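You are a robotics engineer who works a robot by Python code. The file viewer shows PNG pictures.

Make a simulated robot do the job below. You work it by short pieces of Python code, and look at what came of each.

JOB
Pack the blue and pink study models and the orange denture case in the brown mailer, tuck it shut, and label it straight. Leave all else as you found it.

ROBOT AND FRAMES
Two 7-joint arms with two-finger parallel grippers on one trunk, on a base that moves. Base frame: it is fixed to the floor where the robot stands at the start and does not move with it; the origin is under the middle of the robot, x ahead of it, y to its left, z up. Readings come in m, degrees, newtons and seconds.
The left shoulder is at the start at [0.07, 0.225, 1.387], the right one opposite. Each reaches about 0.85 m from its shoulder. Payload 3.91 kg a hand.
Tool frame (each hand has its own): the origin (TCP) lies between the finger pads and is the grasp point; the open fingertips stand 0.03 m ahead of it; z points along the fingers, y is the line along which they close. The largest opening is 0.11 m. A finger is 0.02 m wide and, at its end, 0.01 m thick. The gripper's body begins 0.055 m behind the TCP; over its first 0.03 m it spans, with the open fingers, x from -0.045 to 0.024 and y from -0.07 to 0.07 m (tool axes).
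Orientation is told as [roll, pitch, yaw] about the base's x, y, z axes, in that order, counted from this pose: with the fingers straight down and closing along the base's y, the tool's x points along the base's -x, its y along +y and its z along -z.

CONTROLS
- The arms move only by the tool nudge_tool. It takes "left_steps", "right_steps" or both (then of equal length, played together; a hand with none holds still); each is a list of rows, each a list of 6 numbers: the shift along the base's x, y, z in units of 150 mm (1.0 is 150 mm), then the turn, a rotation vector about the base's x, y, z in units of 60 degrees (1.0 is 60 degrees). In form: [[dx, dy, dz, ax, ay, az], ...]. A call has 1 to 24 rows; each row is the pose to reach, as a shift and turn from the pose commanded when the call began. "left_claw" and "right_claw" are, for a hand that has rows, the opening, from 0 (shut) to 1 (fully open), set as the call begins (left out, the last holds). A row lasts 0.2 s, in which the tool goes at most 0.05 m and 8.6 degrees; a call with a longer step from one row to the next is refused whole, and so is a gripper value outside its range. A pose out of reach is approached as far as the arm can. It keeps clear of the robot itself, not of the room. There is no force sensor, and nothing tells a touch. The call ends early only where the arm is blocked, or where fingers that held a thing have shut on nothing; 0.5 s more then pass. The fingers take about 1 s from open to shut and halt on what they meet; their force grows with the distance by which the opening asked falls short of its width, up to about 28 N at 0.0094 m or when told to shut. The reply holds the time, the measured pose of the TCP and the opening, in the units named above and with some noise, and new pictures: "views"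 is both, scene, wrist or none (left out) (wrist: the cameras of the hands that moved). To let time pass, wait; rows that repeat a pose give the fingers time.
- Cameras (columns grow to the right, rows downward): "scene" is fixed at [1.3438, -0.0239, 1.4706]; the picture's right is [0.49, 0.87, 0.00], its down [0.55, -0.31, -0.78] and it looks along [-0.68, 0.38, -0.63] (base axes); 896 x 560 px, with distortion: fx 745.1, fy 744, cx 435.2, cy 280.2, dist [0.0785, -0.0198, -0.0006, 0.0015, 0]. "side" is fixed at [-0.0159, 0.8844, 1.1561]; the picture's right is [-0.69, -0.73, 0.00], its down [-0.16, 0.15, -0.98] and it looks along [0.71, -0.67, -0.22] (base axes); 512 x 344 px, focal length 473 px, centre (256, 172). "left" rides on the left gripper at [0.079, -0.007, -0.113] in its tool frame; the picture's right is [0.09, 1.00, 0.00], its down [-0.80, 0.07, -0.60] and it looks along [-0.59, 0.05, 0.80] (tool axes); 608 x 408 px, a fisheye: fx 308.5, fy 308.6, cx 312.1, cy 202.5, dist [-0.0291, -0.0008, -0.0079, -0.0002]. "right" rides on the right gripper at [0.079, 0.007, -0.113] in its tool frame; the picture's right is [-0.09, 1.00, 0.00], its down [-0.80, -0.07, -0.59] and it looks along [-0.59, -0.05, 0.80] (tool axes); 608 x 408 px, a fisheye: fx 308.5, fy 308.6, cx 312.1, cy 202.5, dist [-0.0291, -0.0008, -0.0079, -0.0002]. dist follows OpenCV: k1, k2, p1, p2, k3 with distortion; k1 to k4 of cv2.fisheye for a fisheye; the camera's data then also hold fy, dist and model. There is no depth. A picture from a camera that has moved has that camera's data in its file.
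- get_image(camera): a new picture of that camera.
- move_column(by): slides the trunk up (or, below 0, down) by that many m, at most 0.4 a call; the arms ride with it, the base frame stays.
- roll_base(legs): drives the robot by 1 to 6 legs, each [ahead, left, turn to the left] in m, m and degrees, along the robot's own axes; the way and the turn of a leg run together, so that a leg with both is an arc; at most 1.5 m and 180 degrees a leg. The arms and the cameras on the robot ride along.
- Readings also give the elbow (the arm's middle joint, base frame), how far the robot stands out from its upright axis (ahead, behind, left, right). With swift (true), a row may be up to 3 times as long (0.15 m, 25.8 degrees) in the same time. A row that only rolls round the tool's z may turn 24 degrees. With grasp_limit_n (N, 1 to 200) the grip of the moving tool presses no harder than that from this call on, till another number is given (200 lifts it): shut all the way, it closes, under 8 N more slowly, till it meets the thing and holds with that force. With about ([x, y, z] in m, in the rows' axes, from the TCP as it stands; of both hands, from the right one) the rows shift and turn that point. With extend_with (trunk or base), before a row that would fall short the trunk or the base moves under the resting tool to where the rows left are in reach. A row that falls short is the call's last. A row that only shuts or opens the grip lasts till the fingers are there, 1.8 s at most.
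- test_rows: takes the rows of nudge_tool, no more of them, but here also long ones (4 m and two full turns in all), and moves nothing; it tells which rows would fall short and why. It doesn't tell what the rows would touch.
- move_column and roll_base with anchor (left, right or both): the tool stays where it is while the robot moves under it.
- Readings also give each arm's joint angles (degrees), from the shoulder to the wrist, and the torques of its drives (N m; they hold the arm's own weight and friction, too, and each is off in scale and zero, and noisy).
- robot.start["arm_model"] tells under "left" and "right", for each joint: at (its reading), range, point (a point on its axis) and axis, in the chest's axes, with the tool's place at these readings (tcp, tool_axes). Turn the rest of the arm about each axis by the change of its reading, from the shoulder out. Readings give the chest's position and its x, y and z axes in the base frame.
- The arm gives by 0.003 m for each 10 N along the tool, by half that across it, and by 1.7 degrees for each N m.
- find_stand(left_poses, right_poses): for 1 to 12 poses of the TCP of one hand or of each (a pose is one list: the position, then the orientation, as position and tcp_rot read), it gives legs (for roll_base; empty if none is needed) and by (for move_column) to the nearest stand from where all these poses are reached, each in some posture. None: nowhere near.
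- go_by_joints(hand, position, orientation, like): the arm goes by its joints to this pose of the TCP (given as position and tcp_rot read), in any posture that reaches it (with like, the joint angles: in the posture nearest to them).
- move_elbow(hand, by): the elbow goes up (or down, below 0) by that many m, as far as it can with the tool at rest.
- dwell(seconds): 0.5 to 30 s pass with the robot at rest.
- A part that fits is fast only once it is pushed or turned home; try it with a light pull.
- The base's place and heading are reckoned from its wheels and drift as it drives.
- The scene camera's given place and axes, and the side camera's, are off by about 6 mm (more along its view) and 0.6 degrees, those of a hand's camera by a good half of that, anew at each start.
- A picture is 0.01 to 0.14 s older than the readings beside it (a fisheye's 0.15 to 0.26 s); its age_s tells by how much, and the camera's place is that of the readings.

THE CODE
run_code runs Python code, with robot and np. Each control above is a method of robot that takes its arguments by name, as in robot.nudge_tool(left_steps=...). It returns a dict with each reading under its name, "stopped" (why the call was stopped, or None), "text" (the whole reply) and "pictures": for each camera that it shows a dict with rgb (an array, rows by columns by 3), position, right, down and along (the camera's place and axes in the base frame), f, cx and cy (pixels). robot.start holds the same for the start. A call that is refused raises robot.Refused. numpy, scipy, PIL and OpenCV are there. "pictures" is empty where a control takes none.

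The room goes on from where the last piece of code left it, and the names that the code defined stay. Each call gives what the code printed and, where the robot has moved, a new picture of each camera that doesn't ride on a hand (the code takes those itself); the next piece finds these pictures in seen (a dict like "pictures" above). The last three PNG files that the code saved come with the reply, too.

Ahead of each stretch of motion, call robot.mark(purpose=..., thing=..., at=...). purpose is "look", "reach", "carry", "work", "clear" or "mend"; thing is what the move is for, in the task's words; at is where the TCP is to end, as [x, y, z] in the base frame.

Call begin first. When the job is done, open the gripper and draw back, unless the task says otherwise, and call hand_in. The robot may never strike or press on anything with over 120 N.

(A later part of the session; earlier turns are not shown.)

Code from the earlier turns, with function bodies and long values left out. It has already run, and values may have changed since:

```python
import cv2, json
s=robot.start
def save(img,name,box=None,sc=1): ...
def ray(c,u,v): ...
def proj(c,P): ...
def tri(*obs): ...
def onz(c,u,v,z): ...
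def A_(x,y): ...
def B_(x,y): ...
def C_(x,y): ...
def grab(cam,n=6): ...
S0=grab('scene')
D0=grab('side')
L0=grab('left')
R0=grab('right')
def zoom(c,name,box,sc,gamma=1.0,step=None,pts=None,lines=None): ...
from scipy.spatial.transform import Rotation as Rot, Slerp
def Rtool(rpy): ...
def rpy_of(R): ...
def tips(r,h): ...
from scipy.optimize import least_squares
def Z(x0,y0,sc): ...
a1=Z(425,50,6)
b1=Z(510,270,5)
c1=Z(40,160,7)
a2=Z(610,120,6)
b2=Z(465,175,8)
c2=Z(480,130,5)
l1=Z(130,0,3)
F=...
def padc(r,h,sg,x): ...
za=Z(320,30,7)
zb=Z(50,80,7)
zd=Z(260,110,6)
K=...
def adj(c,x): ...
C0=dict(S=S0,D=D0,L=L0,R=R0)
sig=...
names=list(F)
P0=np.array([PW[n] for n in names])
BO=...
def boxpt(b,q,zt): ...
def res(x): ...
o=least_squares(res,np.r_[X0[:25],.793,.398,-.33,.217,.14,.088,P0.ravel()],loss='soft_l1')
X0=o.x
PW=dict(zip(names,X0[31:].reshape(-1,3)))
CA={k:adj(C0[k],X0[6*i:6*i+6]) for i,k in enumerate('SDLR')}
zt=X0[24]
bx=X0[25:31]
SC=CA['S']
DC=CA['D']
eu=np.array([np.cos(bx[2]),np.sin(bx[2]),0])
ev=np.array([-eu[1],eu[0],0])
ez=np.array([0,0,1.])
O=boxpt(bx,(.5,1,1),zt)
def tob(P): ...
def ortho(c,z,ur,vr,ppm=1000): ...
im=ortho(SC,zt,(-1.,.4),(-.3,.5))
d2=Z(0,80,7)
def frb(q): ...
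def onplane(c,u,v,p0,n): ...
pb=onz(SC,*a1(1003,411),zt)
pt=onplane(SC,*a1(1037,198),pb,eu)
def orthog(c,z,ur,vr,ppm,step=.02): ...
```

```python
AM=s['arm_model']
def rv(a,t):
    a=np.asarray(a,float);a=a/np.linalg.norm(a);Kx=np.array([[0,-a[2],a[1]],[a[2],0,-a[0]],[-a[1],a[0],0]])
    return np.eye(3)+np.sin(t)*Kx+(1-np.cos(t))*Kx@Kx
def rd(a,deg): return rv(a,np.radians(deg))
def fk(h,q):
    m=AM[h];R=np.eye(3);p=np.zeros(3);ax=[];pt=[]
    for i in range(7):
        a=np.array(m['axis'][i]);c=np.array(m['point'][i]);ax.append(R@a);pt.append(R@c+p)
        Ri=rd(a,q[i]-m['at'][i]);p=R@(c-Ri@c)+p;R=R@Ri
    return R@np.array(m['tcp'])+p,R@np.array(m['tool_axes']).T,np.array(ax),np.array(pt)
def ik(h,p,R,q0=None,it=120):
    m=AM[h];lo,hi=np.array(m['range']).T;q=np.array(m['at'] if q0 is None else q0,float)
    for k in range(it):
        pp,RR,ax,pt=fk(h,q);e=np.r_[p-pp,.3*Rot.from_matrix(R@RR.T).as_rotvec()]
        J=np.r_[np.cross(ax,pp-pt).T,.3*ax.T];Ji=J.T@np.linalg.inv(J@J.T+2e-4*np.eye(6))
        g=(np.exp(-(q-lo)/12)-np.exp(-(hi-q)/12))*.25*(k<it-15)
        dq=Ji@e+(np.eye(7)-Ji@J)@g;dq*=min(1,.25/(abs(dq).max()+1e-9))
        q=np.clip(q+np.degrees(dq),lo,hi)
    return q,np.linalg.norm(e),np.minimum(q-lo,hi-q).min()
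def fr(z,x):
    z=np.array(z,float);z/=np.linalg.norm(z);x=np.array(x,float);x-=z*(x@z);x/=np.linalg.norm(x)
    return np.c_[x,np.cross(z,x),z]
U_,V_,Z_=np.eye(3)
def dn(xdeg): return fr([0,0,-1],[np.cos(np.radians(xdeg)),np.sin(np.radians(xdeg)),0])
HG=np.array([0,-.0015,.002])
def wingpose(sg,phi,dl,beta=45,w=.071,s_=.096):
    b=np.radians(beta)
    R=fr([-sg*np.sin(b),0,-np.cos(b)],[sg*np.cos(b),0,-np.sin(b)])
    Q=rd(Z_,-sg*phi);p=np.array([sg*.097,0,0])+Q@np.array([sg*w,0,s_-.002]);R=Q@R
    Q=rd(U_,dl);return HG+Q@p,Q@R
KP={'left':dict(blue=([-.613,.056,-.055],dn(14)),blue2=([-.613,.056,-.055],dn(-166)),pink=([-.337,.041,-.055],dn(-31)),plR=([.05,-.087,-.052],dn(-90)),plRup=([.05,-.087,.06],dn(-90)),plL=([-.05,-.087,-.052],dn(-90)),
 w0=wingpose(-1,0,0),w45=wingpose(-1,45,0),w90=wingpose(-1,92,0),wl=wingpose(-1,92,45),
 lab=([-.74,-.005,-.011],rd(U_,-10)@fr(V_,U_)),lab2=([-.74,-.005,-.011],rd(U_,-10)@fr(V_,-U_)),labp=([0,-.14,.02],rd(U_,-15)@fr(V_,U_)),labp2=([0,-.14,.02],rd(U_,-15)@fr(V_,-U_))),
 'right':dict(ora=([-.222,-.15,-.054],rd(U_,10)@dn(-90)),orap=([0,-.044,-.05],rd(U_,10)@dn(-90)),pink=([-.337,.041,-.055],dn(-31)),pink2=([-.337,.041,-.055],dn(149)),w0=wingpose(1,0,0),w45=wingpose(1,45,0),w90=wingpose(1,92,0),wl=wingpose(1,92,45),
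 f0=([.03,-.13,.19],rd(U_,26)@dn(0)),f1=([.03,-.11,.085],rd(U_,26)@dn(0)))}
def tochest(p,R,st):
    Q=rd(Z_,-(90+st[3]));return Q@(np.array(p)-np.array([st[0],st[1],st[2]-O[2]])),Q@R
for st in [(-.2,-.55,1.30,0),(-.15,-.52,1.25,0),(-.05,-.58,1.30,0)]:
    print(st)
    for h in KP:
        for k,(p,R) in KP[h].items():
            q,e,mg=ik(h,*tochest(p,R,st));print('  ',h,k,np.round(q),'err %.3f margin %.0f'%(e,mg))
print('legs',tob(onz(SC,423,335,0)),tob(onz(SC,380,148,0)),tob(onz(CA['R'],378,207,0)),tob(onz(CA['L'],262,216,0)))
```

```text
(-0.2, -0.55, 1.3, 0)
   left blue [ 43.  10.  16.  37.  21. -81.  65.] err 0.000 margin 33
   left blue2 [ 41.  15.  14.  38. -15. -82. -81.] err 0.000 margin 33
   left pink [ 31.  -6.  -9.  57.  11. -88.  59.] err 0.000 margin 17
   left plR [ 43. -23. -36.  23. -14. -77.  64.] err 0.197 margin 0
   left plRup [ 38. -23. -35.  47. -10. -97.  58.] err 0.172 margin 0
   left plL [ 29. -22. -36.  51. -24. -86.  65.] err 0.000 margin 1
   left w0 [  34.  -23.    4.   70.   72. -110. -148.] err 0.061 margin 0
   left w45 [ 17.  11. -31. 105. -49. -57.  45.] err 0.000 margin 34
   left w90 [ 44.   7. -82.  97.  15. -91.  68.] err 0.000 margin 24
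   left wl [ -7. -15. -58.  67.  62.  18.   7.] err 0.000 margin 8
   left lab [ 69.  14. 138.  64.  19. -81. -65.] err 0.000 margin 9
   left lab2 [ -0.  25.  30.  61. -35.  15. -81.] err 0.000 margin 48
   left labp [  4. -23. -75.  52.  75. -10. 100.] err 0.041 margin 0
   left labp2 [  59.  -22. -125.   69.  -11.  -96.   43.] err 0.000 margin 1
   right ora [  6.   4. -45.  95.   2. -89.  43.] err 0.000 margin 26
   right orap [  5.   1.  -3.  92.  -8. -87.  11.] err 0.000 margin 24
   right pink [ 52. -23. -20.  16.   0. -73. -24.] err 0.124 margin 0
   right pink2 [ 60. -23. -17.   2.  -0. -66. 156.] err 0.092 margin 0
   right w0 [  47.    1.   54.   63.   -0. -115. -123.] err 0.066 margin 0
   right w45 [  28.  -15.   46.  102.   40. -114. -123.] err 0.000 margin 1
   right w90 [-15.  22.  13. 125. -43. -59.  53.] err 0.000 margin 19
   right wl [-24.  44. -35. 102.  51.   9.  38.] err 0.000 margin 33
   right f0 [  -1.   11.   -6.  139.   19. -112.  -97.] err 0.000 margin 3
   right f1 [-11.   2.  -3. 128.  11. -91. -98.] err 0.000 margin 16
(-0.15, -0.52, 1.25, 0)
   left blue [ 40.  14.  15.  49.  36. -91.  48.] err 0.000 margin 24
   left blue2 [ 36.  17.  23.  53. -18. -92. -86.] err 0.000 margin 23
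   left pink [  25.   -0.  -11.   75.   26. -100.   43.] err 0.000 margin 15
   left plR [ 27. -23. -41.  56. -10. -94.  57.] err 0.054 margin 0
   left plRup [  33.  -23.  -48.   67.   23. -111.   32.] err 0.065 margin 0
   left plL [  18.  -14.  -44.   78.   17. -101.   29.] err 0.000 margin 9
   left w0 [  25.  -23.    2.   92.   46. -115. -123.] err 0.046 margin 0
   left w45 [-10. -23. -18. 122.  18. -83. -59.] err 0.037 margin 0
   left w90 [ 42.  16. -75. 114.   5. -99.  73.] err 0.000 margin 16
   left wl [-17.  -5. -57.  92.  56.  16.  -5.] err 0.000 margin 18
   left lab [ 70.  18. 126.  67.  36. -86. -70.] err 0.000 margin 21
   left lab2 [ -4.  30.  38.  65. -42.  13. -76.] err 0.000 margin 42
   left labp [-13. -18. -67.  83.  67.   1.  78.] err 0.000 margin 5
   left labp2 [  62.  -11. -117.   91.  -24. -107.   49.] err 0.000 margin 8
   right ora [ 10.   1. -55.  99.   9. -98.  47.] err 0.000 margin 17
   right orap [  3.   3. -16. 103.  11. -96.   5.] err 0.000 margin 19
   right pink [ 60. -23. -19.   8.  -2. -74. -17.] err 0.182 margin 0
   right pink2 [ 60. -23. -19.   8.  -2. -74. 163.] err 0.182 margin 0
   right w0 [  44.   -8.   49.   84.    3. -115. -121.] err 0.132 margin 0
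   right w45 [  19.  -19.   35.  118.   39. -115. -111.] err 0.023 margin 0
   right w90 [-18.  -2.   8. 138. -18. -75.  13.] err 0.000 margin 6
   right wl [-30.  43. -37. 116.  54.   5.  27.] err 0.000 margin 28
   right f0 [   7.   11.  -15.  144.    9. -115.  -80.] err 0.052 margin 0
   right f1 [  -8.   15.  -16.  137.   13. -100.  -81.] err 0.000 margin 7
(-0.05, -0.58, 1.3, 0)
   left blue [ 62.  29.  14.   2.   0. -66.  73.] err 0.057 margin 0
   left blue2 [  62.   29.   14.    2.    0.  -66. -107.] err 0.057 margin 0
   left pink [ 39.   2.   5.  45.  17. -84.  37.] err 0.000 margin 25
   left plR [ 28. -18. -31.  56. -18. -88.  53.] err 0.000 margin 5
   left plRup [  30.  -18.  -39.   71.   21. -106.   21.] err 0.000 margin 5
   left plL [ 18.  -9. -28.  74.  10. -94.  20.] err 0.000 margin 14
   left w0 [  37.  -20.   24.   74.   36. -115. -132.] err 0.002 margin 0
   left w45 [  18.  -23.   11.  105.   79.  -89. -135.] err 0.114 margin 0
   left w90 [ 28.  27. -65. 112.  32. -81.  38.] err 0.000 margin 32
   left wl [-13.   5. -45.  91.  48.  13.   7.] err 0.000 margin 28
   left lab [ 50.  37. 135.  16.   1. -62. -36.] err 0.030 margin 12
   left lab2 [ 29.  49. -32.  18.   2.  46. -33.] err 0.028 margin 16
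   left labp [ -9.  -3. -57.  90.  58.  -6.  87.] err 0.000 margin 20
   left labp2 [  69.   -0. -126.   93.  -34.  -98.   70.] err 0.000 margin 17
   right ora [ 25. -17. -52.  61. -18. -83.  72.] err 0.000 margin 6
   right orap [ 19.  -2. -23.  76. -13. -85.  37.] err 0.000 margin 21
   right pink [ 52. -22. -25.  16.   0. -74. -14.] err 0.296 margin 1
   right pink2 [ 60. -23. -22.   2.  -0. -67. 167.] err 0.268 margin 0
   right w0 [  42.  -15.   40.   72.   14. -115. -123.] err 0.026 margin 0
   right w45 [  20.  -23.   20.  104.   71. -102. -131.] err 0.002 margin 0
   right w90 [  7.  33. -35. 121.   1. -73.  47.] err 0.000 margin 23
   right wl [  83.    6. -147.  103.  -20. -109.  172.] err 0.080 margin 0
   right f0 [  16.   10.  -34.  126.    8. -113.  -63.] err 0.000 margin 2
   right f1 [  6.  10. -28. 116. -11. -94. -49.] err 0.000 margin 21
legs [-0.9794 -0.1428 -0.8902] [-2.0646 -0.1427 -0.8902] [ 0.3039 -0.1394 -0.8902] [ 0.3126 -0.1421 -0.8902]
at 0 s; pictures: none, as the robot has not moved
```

```python
import time
rng=np.random.default_rng(0)
SEED={'left':[[20,40,-50,100,-30,-60,50],[40,60,-80,90,0,-80,80],[10,20,-20,90,-40,-40,30],[0,10,10,90,0,-80,0],[-10,10,-30,90,40,10,0]],
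      'right':[[20,40,-50,100,-30,-60,50],[40,60,-80,90,0,-80,80],[10,20,-20,90,-40,-40,30],[0,10,10,90,0,-80,0],[-10,10,-30,90,40,10,0]]}
def ikm(h,p,R):
    best=None
    for q0 in SEED[h]:
        q,e,mg=ik(h,p,R,q0,70);sc=mg-1e3*e
        if best is None or sc>best[0]: best=(sc,q,e,mg)
    return best[1:]
t=time.time()
for st in [(-.15,-.55,1.30,0),(-.1,-.55,1.30,0),(0,-.60,1.35,0)]:
    print(st)
    for h in KP:
        for k,(p,R) in KP[h].items():
            q,e,mg=ikm(h,*tochest(p,R,st));print('  ',h,k,np.round(q),'err %.3f margin %.0f'%(e,mg))
print(time.time()-t)
```

```text
(-0.15, -0.55, 1.3, 0)
   left blue [ 48.  19.  15.  27.  -4. -77.  84.] err 0.000 margin 25
   left blue2 [ 48.  20.  14.  26. -11. -76. -90.] err 0.000 margin 24
   left pink [ 32.   1.  -1.  55. -34. -88.  93.] err 0.000 margin 24
   left plR [ 38. -23. -37.  35. -25. -80.  70.] err 0.083 margin 0
   left plRup [  33.  -23.  -39.   58.    5. -101.   43.] err 0.086 margin 0
   left plL [ 22. -16. -33.  63. -21. -91.  57.] err 0.000 margin 7
   left w0 [ 76.  34. -91.  79. -47.  23.  48.] err 0.000 margin 37
   left w45 [ 44.  39. -62. 110. -43. -36.  77.] err 0.000 margin 34
   left w90 [ 41.  16. -76. 105.  -1. -90.  79.] err 0.000 margin 25
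   left wl [-10.  -7. -56.  78.  59.  16.   6.] err 0.000 margin 16
   left lab [  1.  39.  14.  51. -24.  27. 114.] err 0.000 margin 49
   left lab2 [ -0.  49. -12.  53.   5.  30. -37.] err 0.000 margin 51
   left labp [ -5. -18. -67.  70.  68.  -3.  91.] err 0.000 margin 5
   left labp2 [  62.  -14. -125.   80.  -18.  -99.   51.] err 0.000 margin 9
   right ora [ 11.  -1. -49.  87.  -7. -89.  56.] err 0.000 margin 22
   right orap [ 11.   3.  -7.  86. -46. -86.  53.] err 0.000 margin 26
   right pink [ 59. -23. -19.   3.  -0. -67. -20.] err 0.144 margin 0
   right pink2 [ 60. -23. -19.   2.  -0. -67. 160.] err 0.147 margin 0
   right w0 [  90.   53. -114.   63.  -55.   54.   19.] err 0.000 margin 29
   right w45 [  5.  73. -16. 107. -45.   3.  58.] err 0.000 margin 37
   right w90 [ -0.  57. -20. 127. -35. -57.  89.] err 0.000 margin 17
   right wl [-29.  29. -26. 105.  38.  13.  24.] err 0.000 margin 37
   right f0 [ 124.   50. -122.  135.  -68.  -14.   82.] err 0.000 margin 9
   right f1 [  91.   52. -109.  124.  -64.  -34.   67.] err 0.000 margin 20
(-0.1, -0.55, 1.3, 0)
   left blue [ 53.  24.  16.  16.  -1. -72.  76.] err 0.010 margin 14
   left blue2 [  53.   24.   16.   16.   -1.  -72. -104.] err 0.011 margin 14
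   left pink [ 33.   4.   4.  55. -38. -87.  91.] err 0.000 margin 27
   left plR [ 31. -21. -35.  49. -32. -85.  72.] err 0.000 margin 2
   left plRup [  30.  -23.  -45.   67.   28. -105.   22.] err 0.000 margin 0
   left plL [ 17. -11. -34.  74.   7. -94.  29.] err 0.000 margin 12
   left w0 [ 77.  40. -92.  80. -48.  26.  45.] err 0.000 margin 36
   left w45 [ 28.  40. -42. 112. -50. -35.  67.] err 0.000 margin 32
   left w90 [ 37.  25. -71. 112.  -4. -87.  79.] err 0.000 margin 28
   left wl [-12.   1. -54.  86.  56.  14.   6.] err 0.000 margin 24
   left lab [ 11.  48. -11.  36.  -6.  40. 135.] err 0.000 margin 34
   left lab2 [ 11.  49. -14.  36.  -3.  40. -42.] err 0.000 margin 34
   left labp [-10. -10. -62.  83.  62.  -2.  86.] err 0.000 margin 13
   left labp2 [  66.   -7. -127.   90.  -16. -101.   53.] err 0.000 margin 14
   right ora [ 16.  -7. -53.  78. -11. -88.  64.] err 0.000 margin 16
   right orap [ 14.   2. -15.  84. -45. -86.  59.] err 0.000 margin 25
   right pink [ 59. -23. -21.   2.  -0. -67. -16.] err 0.200 margin 0
   right pink2 [ 60. -23. -21.   2.  -0. -67. 164.] err 0.202 margin 0
   right w0 [  87.   54. -107.   70.  -53.   47.   26.] err 0.000 margin 31
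   right w45 [  8.  64. -17. 111. -50.  -7.  59.] err 0.000 margin 33
   right w90 [ 10.  52. -32. 127. -33. -65.  90.] err 0.000 margin 17
   right wl [-26.  23. -31. 104.  40.  13.  18.] err 0.000 margin 40
   right f0 [ 126.   35. -122.  133.  -65.  -11.   93.] err 0.000 margin 11
   right f1 [  98.   38. -117.  122.  -64.  -31.   80.] err 0.000 margin 20
(0, -0.6, 1.35, 0)
   left blue [ 49.  29.  21.  16.  -1. -67.  72.] err 0.116 margin 14
   left blue2 [  48.   29.   22.   18.   -1.  -67. -108.] err 0.113 margin 16
   left pink [ 61.  10.   6.   2.   0. -60.  48.] err 0.009 margin 0
   left plR [ 35. -12. -31.  43. -39. -76.  70.] err 0.000 margin 11
   left plRup [  26.  -15.  -31.   70.   12. -100.   22.] err 0.000 margin 8
   left plL [ 26.  -3. -20.  59. -47. -81.  65.] err 0.000 margin 20
   left w0 [  78.   36. -103.   55.  -47.   44.   31.] err 0.000 margin 37
   left w45 [ 49.  57. -72. 100. -31. -11.  68.] err 0.000 margin 44
   left w90 [ 11.  23. -46. 107.  30. -67.  24.] err 0.000 margin 37
   left wl [-11.   7. -39.  81.  44.  17.  15.] err 0.000 margin 30
   left lab [ 51.  38. 134.  16.   1. -60. -38.] err 0.108 margin 13
   left lab2 [ 32.  49. -33.  16.   1.  45. -35.] err 0.105 margin 14
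   left labp [ -7.   3. -54.  85.  53.  -5.  98.] err 0.000 margin 26
   left labp2 [ -6.   4. -55.  85.  54.  -6. -82.] err 0.000 margin 27
   right ora [ 37. -23. -54.  27. -13. -66.  71.] err 0.113 margin 0
   right orap [ 34.  -3. -37.  50. -36. -68.  69.] err 0.000 margin 20
   right pink [ 47. -22. -31.  20.  -2. -68.  -9.] err 0.333 margin 1
   right pink2 [ 56. -23. -27.   2.  -0. -65. 168.] err 0.335 margin 0
   right w0 [  78.   35. -103.   56.  -47.   44.   31.] err 0.000 margin 37
   right w45 [ 49.  57. -72. 100. -31. -12.  68.] err 0.000 margin 44
   right w90 [ 12.  23. -47. 107.  30. -67.  24.] err 0.000 margin 37
   right wl [-11.   7. -40.  81.  44.  17.  15.] err 0.000 margin 30
   right f0 [  16.    6.  -37.  116.   -4. -104.  -49.] err 0.000 margin 11
   right f1 [ 16.   9. -34. 101. -43. -87. -12.] err 0.000 margin 28
6.995084762573242
at 0 s; pictures: none, as the robot has not moved
```

```python
from scipy.optimize import minimize
MOD=np.array([(-.029,-.0335),(-.020,-.035),(.008,-.0305),(.024,-.016),(.029,0),(.024,.016),(.008,.0305),(-.020,.035),(-.029,.0335)])
arc=lambda cx,cy,r,a0:[(cx+r*np.cos(np.radians(a)),cy+r*np.sin(np.radians(a))) for a in (a0,a0+30,a0+60,a0+90)]
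ORA=np.array(arc(.014,.006,.022,0)+arc(-.014,.006,.022,90)+arc(-.028,-.02,.008,180)+arc(.028,-.02,.008,270))
def rect(x0,x1,y0,y1): return np.array([(x0,y0),(x1,y0),(x1,y1),(x0,y1)])
def pl(P,x):
    c,s_=np.cos(x[2]),np.sin(x[2]);return P@np.array([[c,s_],[-s_,c]])+x[:2]
def sep(A,B):
    b=-9
    for P,Q in((A,B),(B,A)):
        e=np.roll(P,-1,0)-P;n=np.c_[e[:,1],-e[:,0]];n/=np.linalg.norm(n,axis=1)[:,None]
        b=max(b,((n@Q.T).min(1)-(n*P).sum(1)).max())
    return b
def cons(x,mode):
    t=x[9];X=x[:9].reshape(3,3)*[1,1,10];c=[];done=[]
    for i,(P,xx) in enumerate(zip((ORA,MOD,MOD),X)):
        Q=pl(P,xx)
        c+=[Q[:,1].min()+.141-.012-t,.0995-abs(Q[:,0]).max()-t,-.0035-.004-Q[:,1].max()]
        hw=.029;g=xx.copy()
        if i==0:
            if mode==0: hw=.036;g[:2]=pl(np.array([[0,-.008]]),xx)[0]
            else: hw=.028;g[2]+=np.pi/2
        for sg in(1,-1):
            a,b=sorted((sg*hw,sg*(hw+.017)));Fg=pl(rect(a,b,-.01,.01),g)
            c+=[Fg[:,1].min()+.141-.003,.0995-.003-abs(Fg[:,0]).max(),-.0065-Fg[:,1].max()]
            a,b=sorted((sg*hw,sg*(hw+.013)));Fg=pl(rect(a,b,-.01,.01),g)
            for D in done: c.append(sep(Fg,D)-.002)
        c+=[-.009-pl(rect(-.062,.062,-.024,.024),g)[:,1].max(),-.058-g[1]]
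        for D in done: c.append(sep(Q,D)-.004)
        done.append(Q)
    return np.array(c)
sol=[]
t0=time.time()
for k in range(160):
    mode=k%2
    x=np.r_[.05,rng.uniform(-.09,-.04),rng.uniform(-.31,.31),rng.uniform(-.03,.01),rng.uniform(-.1,-.04),rng.uniform(-.31,.31),-.05,rng.uniform(-.1,-.04),rng.uniform(-.31,.31),0]
    o=minimize(lambda x:-x[9],x,jac=lambda x:-np.eye(10)[9],constraints=dict(type='ineq',fun=cons,args=(mode,)),method='SLSQP',options=dict(maxiter=50))
    if cons(o.x,mode).min()>-3e-4: sol.append((o.x[9],mode,o.x))
    if time.time()-t0>50: break
sol.sort(key=lambda a:-a[0]);print(k,len(sol))
ims=[]
for t,mode,x in sol[:8]:
    X=x[:9].reshape(3,3)*[1,1,10];print(round(t,4),mode,np.round(X*[1,1,57.3],3).tolist())
    im=np.full((300,420,3),255,np.uint8);f=lambda P:np.round(np.c_[210+P[:,0]*2000,5-P[:,1]*2000]).astype(np.int32)
    cv2.polylines(im,[f(rect(-.0995,.0995,-.141,-.0035))],True,(120,80,0))
    for P,xx,col in zip((ORA,MOD,MOD),X,((255,128,0),(255,150,150),(100,150,255))): cv2.fillPoly(im,[f(pl(P,xx))],col)
    ims.append(im)
while len(ims)<8: ims.append(ims[0]*0 if ims else np.zeros((300,420,3),np.uint8))
save(np.vstack([np.hstack(ims[:4]),np.hstack(ims[4:])]),'a.png')
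```

```text
159 157
0.0102 0 [[0.061, -0.083, 90.007], [0.001, -0.058, 26.32], [-0.058, -0.085, 99.137]]
0.0101 0 [[0.061, -0.083, 90.007], [0.001, -0.058, 26.32], [-0.054, -0.09, 90.025]]
0.0085 0 [[0.063, -0.071, 90.007], [0.004, -0.091, -34.361], [-0.05, -0.058, 21.668]]
0.0085 0 [[0.063, -0.071, 90.007], [0.004, -0.091, -34.34], [-0.05, -0.058, 21.689]]
0.0085 0 [[0.063, -0.071, 90.007], [0.004, -0.091, -34.482], [-0.05, -0.058, 21.547]]
0.0085 0 [[0.063, -0.071, 90.007], [0.004, -0.091, -34.607], [-0.05, -0.058, 21.422]]
0.0084 0 [[0.063, -0.085, 90.006], [0.005, -0.058, 26.32], [-0.062, -0.092, -125.601]]
0.0084 0 [[0.063, -0.085, 90.005], [0.005, -0.058, 26.32], [-0.062, -0.092, -125.6]]
at 0 s; pictures: a.png
```

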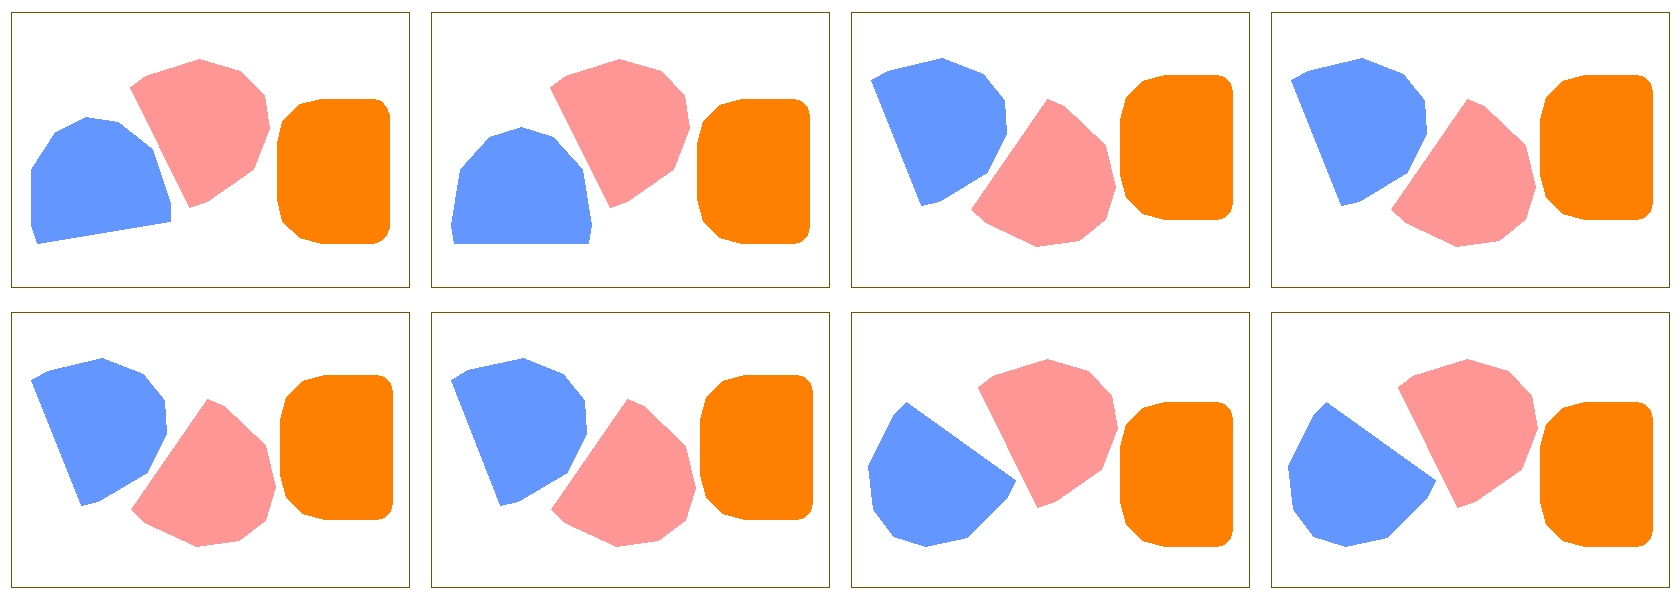

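```python
def cons(x,mode):
    t=x[9];X=x[:9].reshape(3,3)*[1,1,10];c=[];done=[]
    for i,(P,xx) in enumerate(zip((MOD,ORA,MOD),X)):
        Q=pl(P,xx)
        c+=[Q[:,1].min()+.141-.012-t,.0995-abs(Q[:,0]).max()-t,-.0035-.004-Q[:,1].max()]
        hw=.029;g=xx.copy()
        if i==1:
            if mode==0: hw=.036;g[:2]=pl(np.array([[0,-.006]]),xx)[0]
            else: hw=.028;g[2]+=np.pi/2
        for sg in(1,-1):
            a,b=sorted((sg*hw,sg*(hw+.017)));Fg=pl(rect(a,b,-.01,.01),g)
            c+=[Fg[:,1].min()+.141-.003,.0995-.003-abs(Fg[:,0]).max(),-.0065-Fg[:,1].max()]
            a,b=sorted((sg*hw,sg*(hw+.013)));Fg=pl(rect(a,b,-.01,.01),g)
            for D in done: c.append(sep(Fg,D)-.002)
        ex=.022 if i==0 else 0
        c+=[ex-.009-pl(rect(-.062,.062,-.024,.024),g)[:,1].max(),ex-.058-g[1]]
        for D in done: c.append(sep(Q,D)-.004)
        done.append(Q)
    return np.array(c)
sol=[];t0=time.time()
for k in range(200):
    mode=k%2
    x=np.r_[rng.uniform(-.03,.02),-.045,rng.uniform(-.31,.31),.05,rng.uniform(-.09,-.04),rng.uniform(-.31,.31),-.05,rng.uniform(-.1,-.04),rng.uniform(-.31,.31),0]
    o=minimize(lambda x:-x[9],x,jac=lambda x:-np.eye(10)[9],constraints=dict(type='ineq',fun=cons,args=(mode,)),method='SLSQP',options=dict(maxiter=50))
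    if cons(o.x,mode).min()>-3e-4 and not any(abs(o.x[9]-a[0])<1e-4 for a in sol): sol.append((o.x[9],mode,o.x))
    if time.time()-t0>50: break
sol.sort(key=lambda a:-a[0]);print(k,len(sol))
ims=[]
for t,mode,x in sol[:8]:
    X=x[:9].reshape(3,3)*[1,1,10];print(round(t,4),mode,np.round(X*[1,1,57.3],3).tolist())
    im=np.full((300,420,3),255,np.uint8);f=lambda P:np.round(np.c_[210+P[:,0]*2000,5-P[:,1]*2000]).astype(np.int32)
    cv2.polylines(im,[f(rect(-.0995,.0995,-.141,-.0035))],True,(120,80,0))
    for P,xx,col in zip((MOD,ORA,MOD),X,((255,150,150),(255,128,0),(100,150,255))): cv2.fillPoly(im,[f(pl(P,xx))],col)
    ims.append(im)
save(np.vstack([np.hstack(ims[:4]),np.hstack(ims[4:])]),'a.png')
B2W=np.array([eu,ev,ez]).T
def pose6(p,R): return list(frb(p))+list(rpy_of(B2W@R))
r=robot.find_stand(left_poses=[pose6(*KP['left'][k]) for k in ('blue','pink','plL','w0','w90','wl','lab2','labp2')],right_poses=[pose6(*KP['right'][k]) for k in ('ora','orap','w0','w90','wl','f1')])
print(r)
```

```text
199 87
0.0177 0 [[-0.004, -0.039, 170.716], [0.054, -0.075, 90.006], [-0.048, -0.08, -8.648]]
0.0174 0 [[-0.002, -0.038, 151.005], [0.054, -0.076, 90.007], [-0.047, -0.083, 90.01]]
0.0169 0 [[0.0, -0.038, 29.008], [0.055, -0.076, 89.999], [-0.051, -0.078, 99.137]]
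0.0164 0 [[-0.001, -0.038, 29.008], [0.053, -0.076, -102.954], [-0.048, -0.083, 90.38]]
0.0163 0 [[0.001, -0.038, 29.008], [0.055, -0.077, 90.003], [-0.045, -0.081, -19.244]]
0.016 0 [[-0.005, -0.038, 151.005], [0.048, -0.076, -127.606], [-0.049, -0.084, 90.1]]
0.0159 0 [[-0.002, -0.038, 29.008], [0.049, -0.077, -127.21], [-0.049, -0.084, 90.011]]
0.0157 0 [[-0.004, -0.038, -209.021], [0.049, -0.077, -126.739], [-0.049, -0.082, -9.137]]
{'stopped': None, 'text': 'legs: None\nby: None', 'legs': None, 'by': None, 'pictures': {}}
at 0 s; pictures: scene, side, a.png
```

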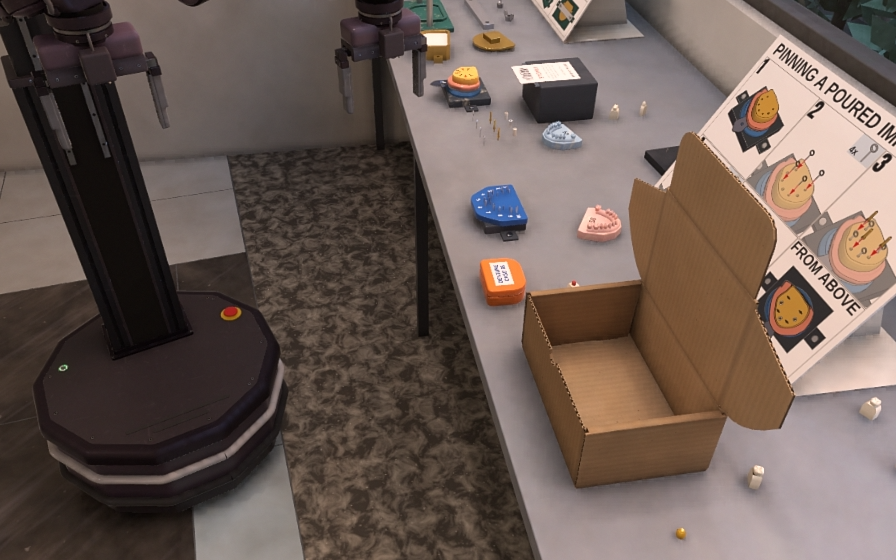

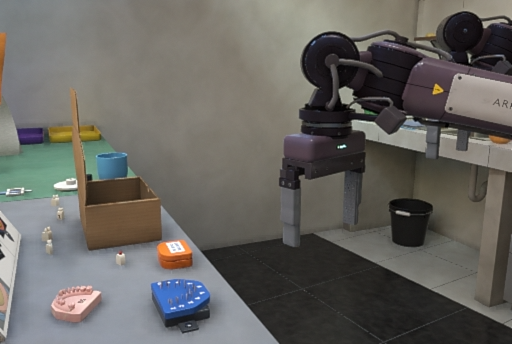

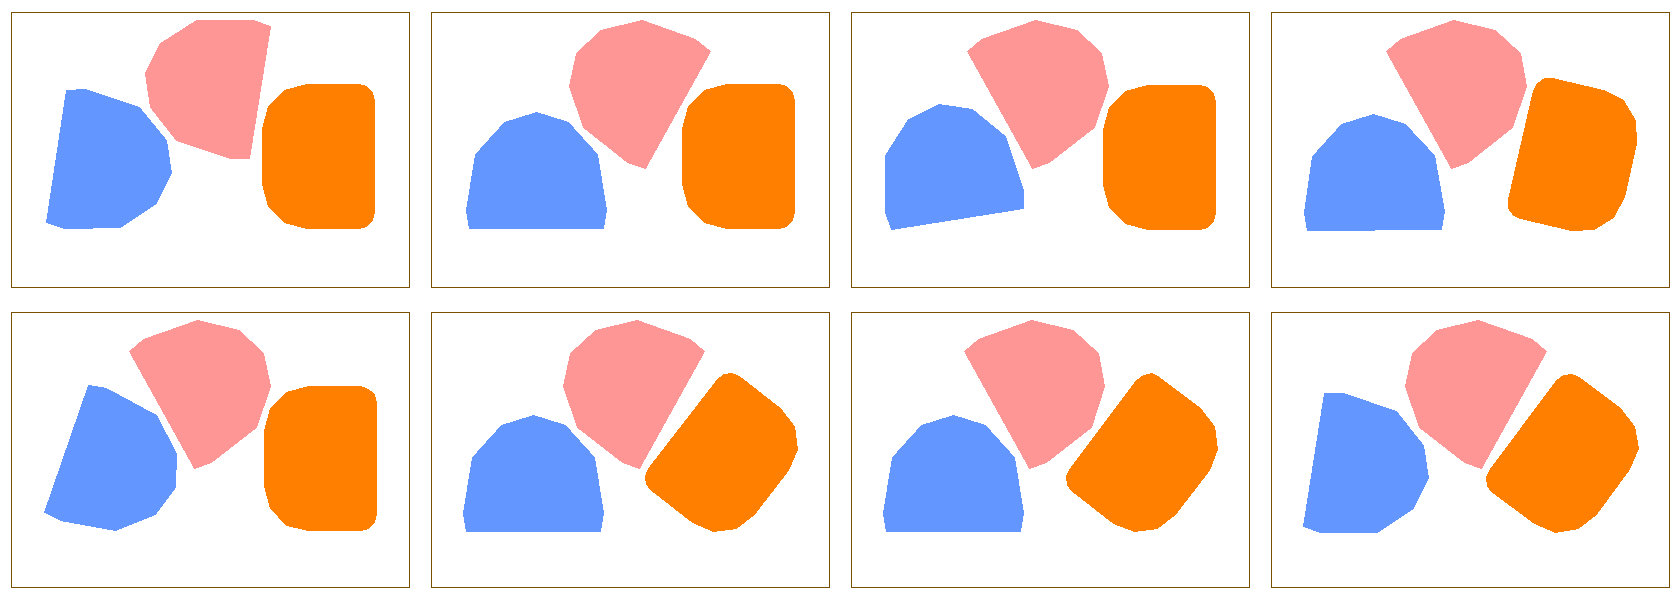

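```python
def tilt(xdeg,t):
    R=dn(xdeg);return rd(np.cross(Z_,R[:,0]),t)@R   # top of the hand leans to the camera side
KP={'left':dict(blue=([-.613,.056,-.055],dn(-166)),blueup=([-.613,.056,.03],dn(-166)),pink=([-.337,.041,-.055],tilt(-31,15)),plP=([0,-.05,-.052],tilt(-61,15)),plPup=([0,-.07,.06],tilt(-61,15)),plB=([-.047,-.084,-.052],dn(-109)),plBup=([-.047,-.084,.06],dn(-109)),
 w0=wingpose(-1,0,0),w45=wingpose(-1,45,0),w90=wingpose(-1,92,0),wl=wingpose(-1,92,45),
 lab=([-.74,-.005,-.011],rd(U_,-10)@fr(V_,U_)),lab2=([-.74,-.005,-.011],rd(U_,-10)@fr(V_,-U_)),labp=([0,-.14,.02],rd(U_,-15)@fr(V_,U_)),labp2=([0,-.14,.02],rd(U_,-15)@fr(V_,-U_))),
 'right':dict(ora=([-.222,-.15,-.054],dn(-92)),oraup=([-.222,-.15,.06],dn(-92)),orap=([.063,-.08,-.05],dn(0)),orapup=([.063,-.08,.06],dn(0)),w0=wingpose(1,0,0),w45=wingpose(1,45,0),w90=wingpose(1,92,0),wl=wingpose(1,92,45),
 f0=([.03,-.13,.19],rd(U_,26)@dn(0)),f1=([.03,-.11,.085],rd(U_,26)@dn(0)))}
for st in [(-.13,-.55,1.28,0),(-.15,-.56,1.28,-5),(-.17,-.57,1.28,-8),(-.17,-.56,1.31,-8),(-.2,-.58,1.30,-12)]:
    print(st)
    for h in KP:
        out=[]
        for k,(p,R) in KP[h].items():
            q,e,mg=ikm(h,*tochest(p,R,st));out.append('%s %s'%(k,'%.0f'%mg if e<.001 else 'X%.3f'%e))
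        print('  ',h,', '.join(out))
for ks in (['pink'],['plB','pink']):
    print(robot.find_stand(left_poses=[pose6(*KP['left'][k]) for k in ks])['text'])
print(robot.find_stand(right_poses=[pose6(*KP['right'][k]) for k in ['ora','orap']])['text'])
```

```text
(-0.13, -0.55, 1.28, 0)
   left blue 24, blueup 27, pink 27, plP 7, plPup 8, plB 8, plBup 3, w0 36, w45 31, w90 24, wl 20, lab 49, lab2 51, labp 8, labp2 13
   right ora 12, oraup X0.001, orap 22, orapup 19, w0 29, w45 34, w90 16, wl 35, f0 9, f1 19
(-0.15, -0.56, 1.28, -5)
   left blue 31, blueup 19, pink 27, plP 8, plPup 9, plB 9, plBup 3, w0 36, w45 31, w90 22, wl 18, lab 53, lab2 56, labp 6, labp2 13
   right ora 10, oraup 1, orap 22, orapup 20, w0 29, w45 40, w90 21, wl 38, f0 14, f1 21
(-0.17, -0.57, 1.28, -8)
   left blue 33, blueup 17, pink 27, plP 8, plPup 9, plB 9, plBup 4, w0 36, w45 31, w90 21, wl 15, lab 52, lab2 52, labp 4, labp2 14
   right ora 9, oraup 1, orap 22, orapup 20, w0 21, w45 41, w90 26, wl 40, f0 18, f1 22
(-0.17, -0.56, 1.31, -8)
   left blue 32, blueup 21, pink 29, plP 8, plPup 9, plB 11, plBup 8, w0 38, w45 32, w90 24, wl 14, lab 53, lab2 53, labp 4, labp2 13
   right ora 10, oraup 5, orap 22, orapup 21, w0 24, w45 45, w90 26, wl 45, f0 17, f1 24
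(-0.2, -0.58, 1.3, -12)
   left blue 35, blueup 18, pink 29, plP 6, plPup 8, plB 10, plBup 8, w0 37, w45 34, w90 23, wl 11, lab 50, lab2 47, labp 7, labp2 14
   right ora 9, oraup 5, orap 21, orapup 20, w0 10, w45 40, w90 33, wl 48, f0 22, f1 25
legs: [[0.225, 0.15, 0.0]]
by: -0.1
legs: [[0.375, 0.075, 0.0]]
by: -0.1
legs: [[0.6, 0.3, 0.0]]
by: -0.1
at 0 s; pictures: scene, side
```

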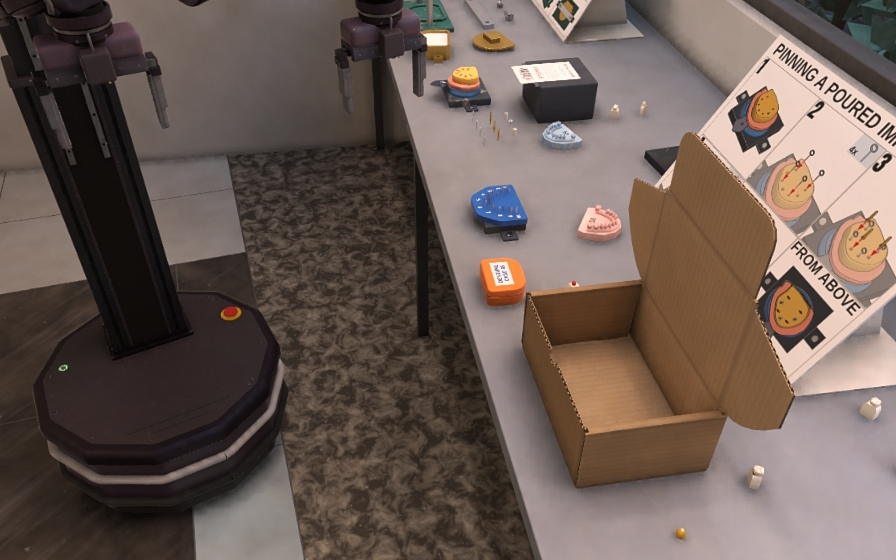

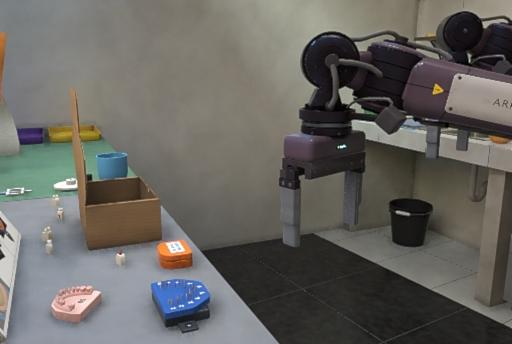

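```python
st=(-.13,-.54,1.32,-3)
g=frb([st[0],st[1],0])[:2]-np.array([.002,.001]);th=bx[2]+np.radians(90+st[3])
tw=rv(Z_,-th/2)[:2,:2]@g/(np.sin(th/2)/(th/2))
print(g,np.degrees(th),tw)
endL=np.r_[g,0]+rv(Z_,th)@np.array(s['left_position'])-[0,0,.066]
robot.mark(purpose='reach',thing='pink study model',at=[float(x) for x in endL])
r=robot.roll_base(legs=[[float(tw[0]),float(tw[1]),float(np.degrees(th))]])
print(r['text'])
if np.linalg.norm(np.array(r['robot x, y, heading'][:2])-g)<.05:
    r=robot.move_column(by=-.066);print(r['text'])
```

```text
[0.6419 0.0295] 68.11022074021817 [ 0.582  -0.3556]
clock: 4.1
left_position: [0.4203, 0.5293, 0.972]
left_tcp_rot: [-0.2, 0.0, 64.5]
left_gripper_width: 0.11
left_joint angles: [-7.0, 0.7, 29.6, 111.2, 14.9, -106.0, -43.8]
left_joint torques: [7.49, 5.0, 0.27, 10.27, 0.01, 0.07, -0.05]
left_elbow: [0.4616, 0.1804, 1.0903]
right_position: [0.7837, 0.3816, 1.0264]
right_tcp_rot: [-0.2, 0.2, 64.6]
right_gripper_width: 0.11
right_joint angles: [5.9, -4.0, -40.9, 106.5, 2.0, -113.6, 39.2]
right_joint torques: [8.35, -6.91, 0.74, 8.33, -0.08, 0.06, -0.13]
right_elbow: [0.8729, 0.0535, 1.0921]
trunk travel left (down, up): [-0.882, 0.058]
robot x, y, heading: [0.6516, 0.0328, 64.6]
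stands out: [0.425, 0.265, 0.494, 0.285]
chest position: [0.6508, 0.034, 1.3861]
chest axes: [[0.4302, 0.9028, -0.0014], [-0.9028, 0.4302, -0.0017], [-0.0009, 0.002, 1.0]]
cut short: leg 1
clock: 5.4
left_position: [0.4208, 0.5297, 0.9068]
left_tcp_rot: [-0.1, 0.1, 64.5]
left_gripper_width: 0.11
left_joint angles: [-6.9, 0.8, 29.6, 111.3, 15.0, -106.1, -43.7]
left_joint torques: [6.31, 4.35, 0.52, 10.14, 0.0, 0.1, -0.1]
left_elbow: [0.4597, 0.179, 1.0208]
right_position: [0.785, 0.3822, 0.9606]
right_tcp_rot: [-0.1, 0.2, 64.5]
right_gripper_width: 0.11
right_joint angles: [5.9, -4.1, -40.6, 106.6, 1.7, -113.7, 39.2]
right_joint torques: [7.33, -6.11, 0.47, 8.31, -0.03, 0.06, -0.11]
right_elbow: [0.8725, 0.0527, 1.0242]
trunk travel left (down, up): [-0.816, 0.124]
robot x, y, heading: [0.6517, 0.0329, 64.6]
stands out: [0.427, 0.265, 0.493, 0.286]
chest position: [0.6503, 0.0348, 1.3197]
chest axes: [[0.4302, 0.9027, -0.0024], [-0.9027, 0.4302, -0.0014], [-0.0002, 0.0028, 1.0]]
at 5 s; pictures: scene, side
```

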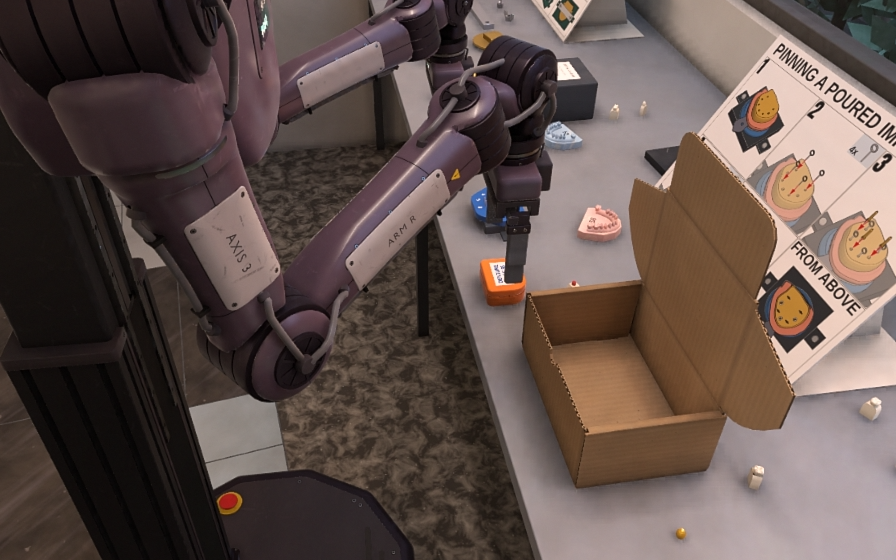

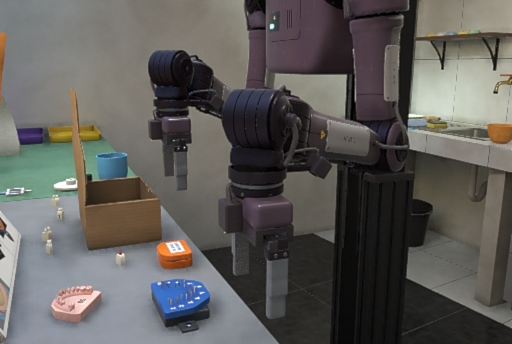

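```python
last=r
print(r['stopped'])
S1=grab('scene');D1=grab('side');L1=grab('left');R1=grab('right');r1=r
print(S1['position'],L1['position'],R1['position'],list(S1['r'].keys()))
SC1=adj(S1,X0[0:6]);DC1=adj(D1,X0[6:12]);LC1=adj(L1,X0[12:18]);RC1=adj(R1,X0[18:24])
T=np.array([padc(r,h,sg,x) for h in('left','right') for sg in(1,-1) for x in(.01,-.01)])
print(proj(SC1,T),proj(DC1,T))
a=zoom(S1,None,(470,200,560,300),8,.6,pts=proj(SC1,T));b=zoom(D1,None,(140,110,210,210),8,.6,pts=proj(DC1,T));c=zoom(D1,None,(220,235,300,335),8,.6,pts=proj(DC1,T))
save(np.hstack([a,b,c]),'a.png')
BC=np.array([boxpt(bx,(i,j,k),zt) for i in(0,1) for j in(0,1) for k in(0,1)])
PP=np.r_[np.array(list(PW.values())),BC]
zoom(L1,'b.png',(0,0,608,408),3,.8,pts=proj(LC1,PP));zoom(R1,'c.png',(0,0,608,408),3,.8,pts=np.r_[proj(RC1,PP),proj(RC1,T[4:])]);
```

```text
None
[ 1.3436 -0.0239  1.4706] [0.3924 0.4568 1.0195] [0.746  0.3145 1.0733] ['stopped', 'text', 'taken', 'pictures']
[[455.7669 126.43  ]
 [467.7247 126.0976]
 [461.0678 160.0832]
 [473.8808 159.7056]
 [499.9009 238.9925]
 [516.2029 238.4716]
 [511.9514 297.4944]
 [529.9263 296.8855]] [[244.2012 305.3527]
 [227.8504 307.8256]
 [222.7172 267.9996]
 [208.7176 269.7581]
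 [176.3258 184.4661]
 [165.8117 185.2284]
 [169.0763 172.1532]
 [159.5911 172.7666]]
at 5 s; pictures: a.png, b.png, c.png
```

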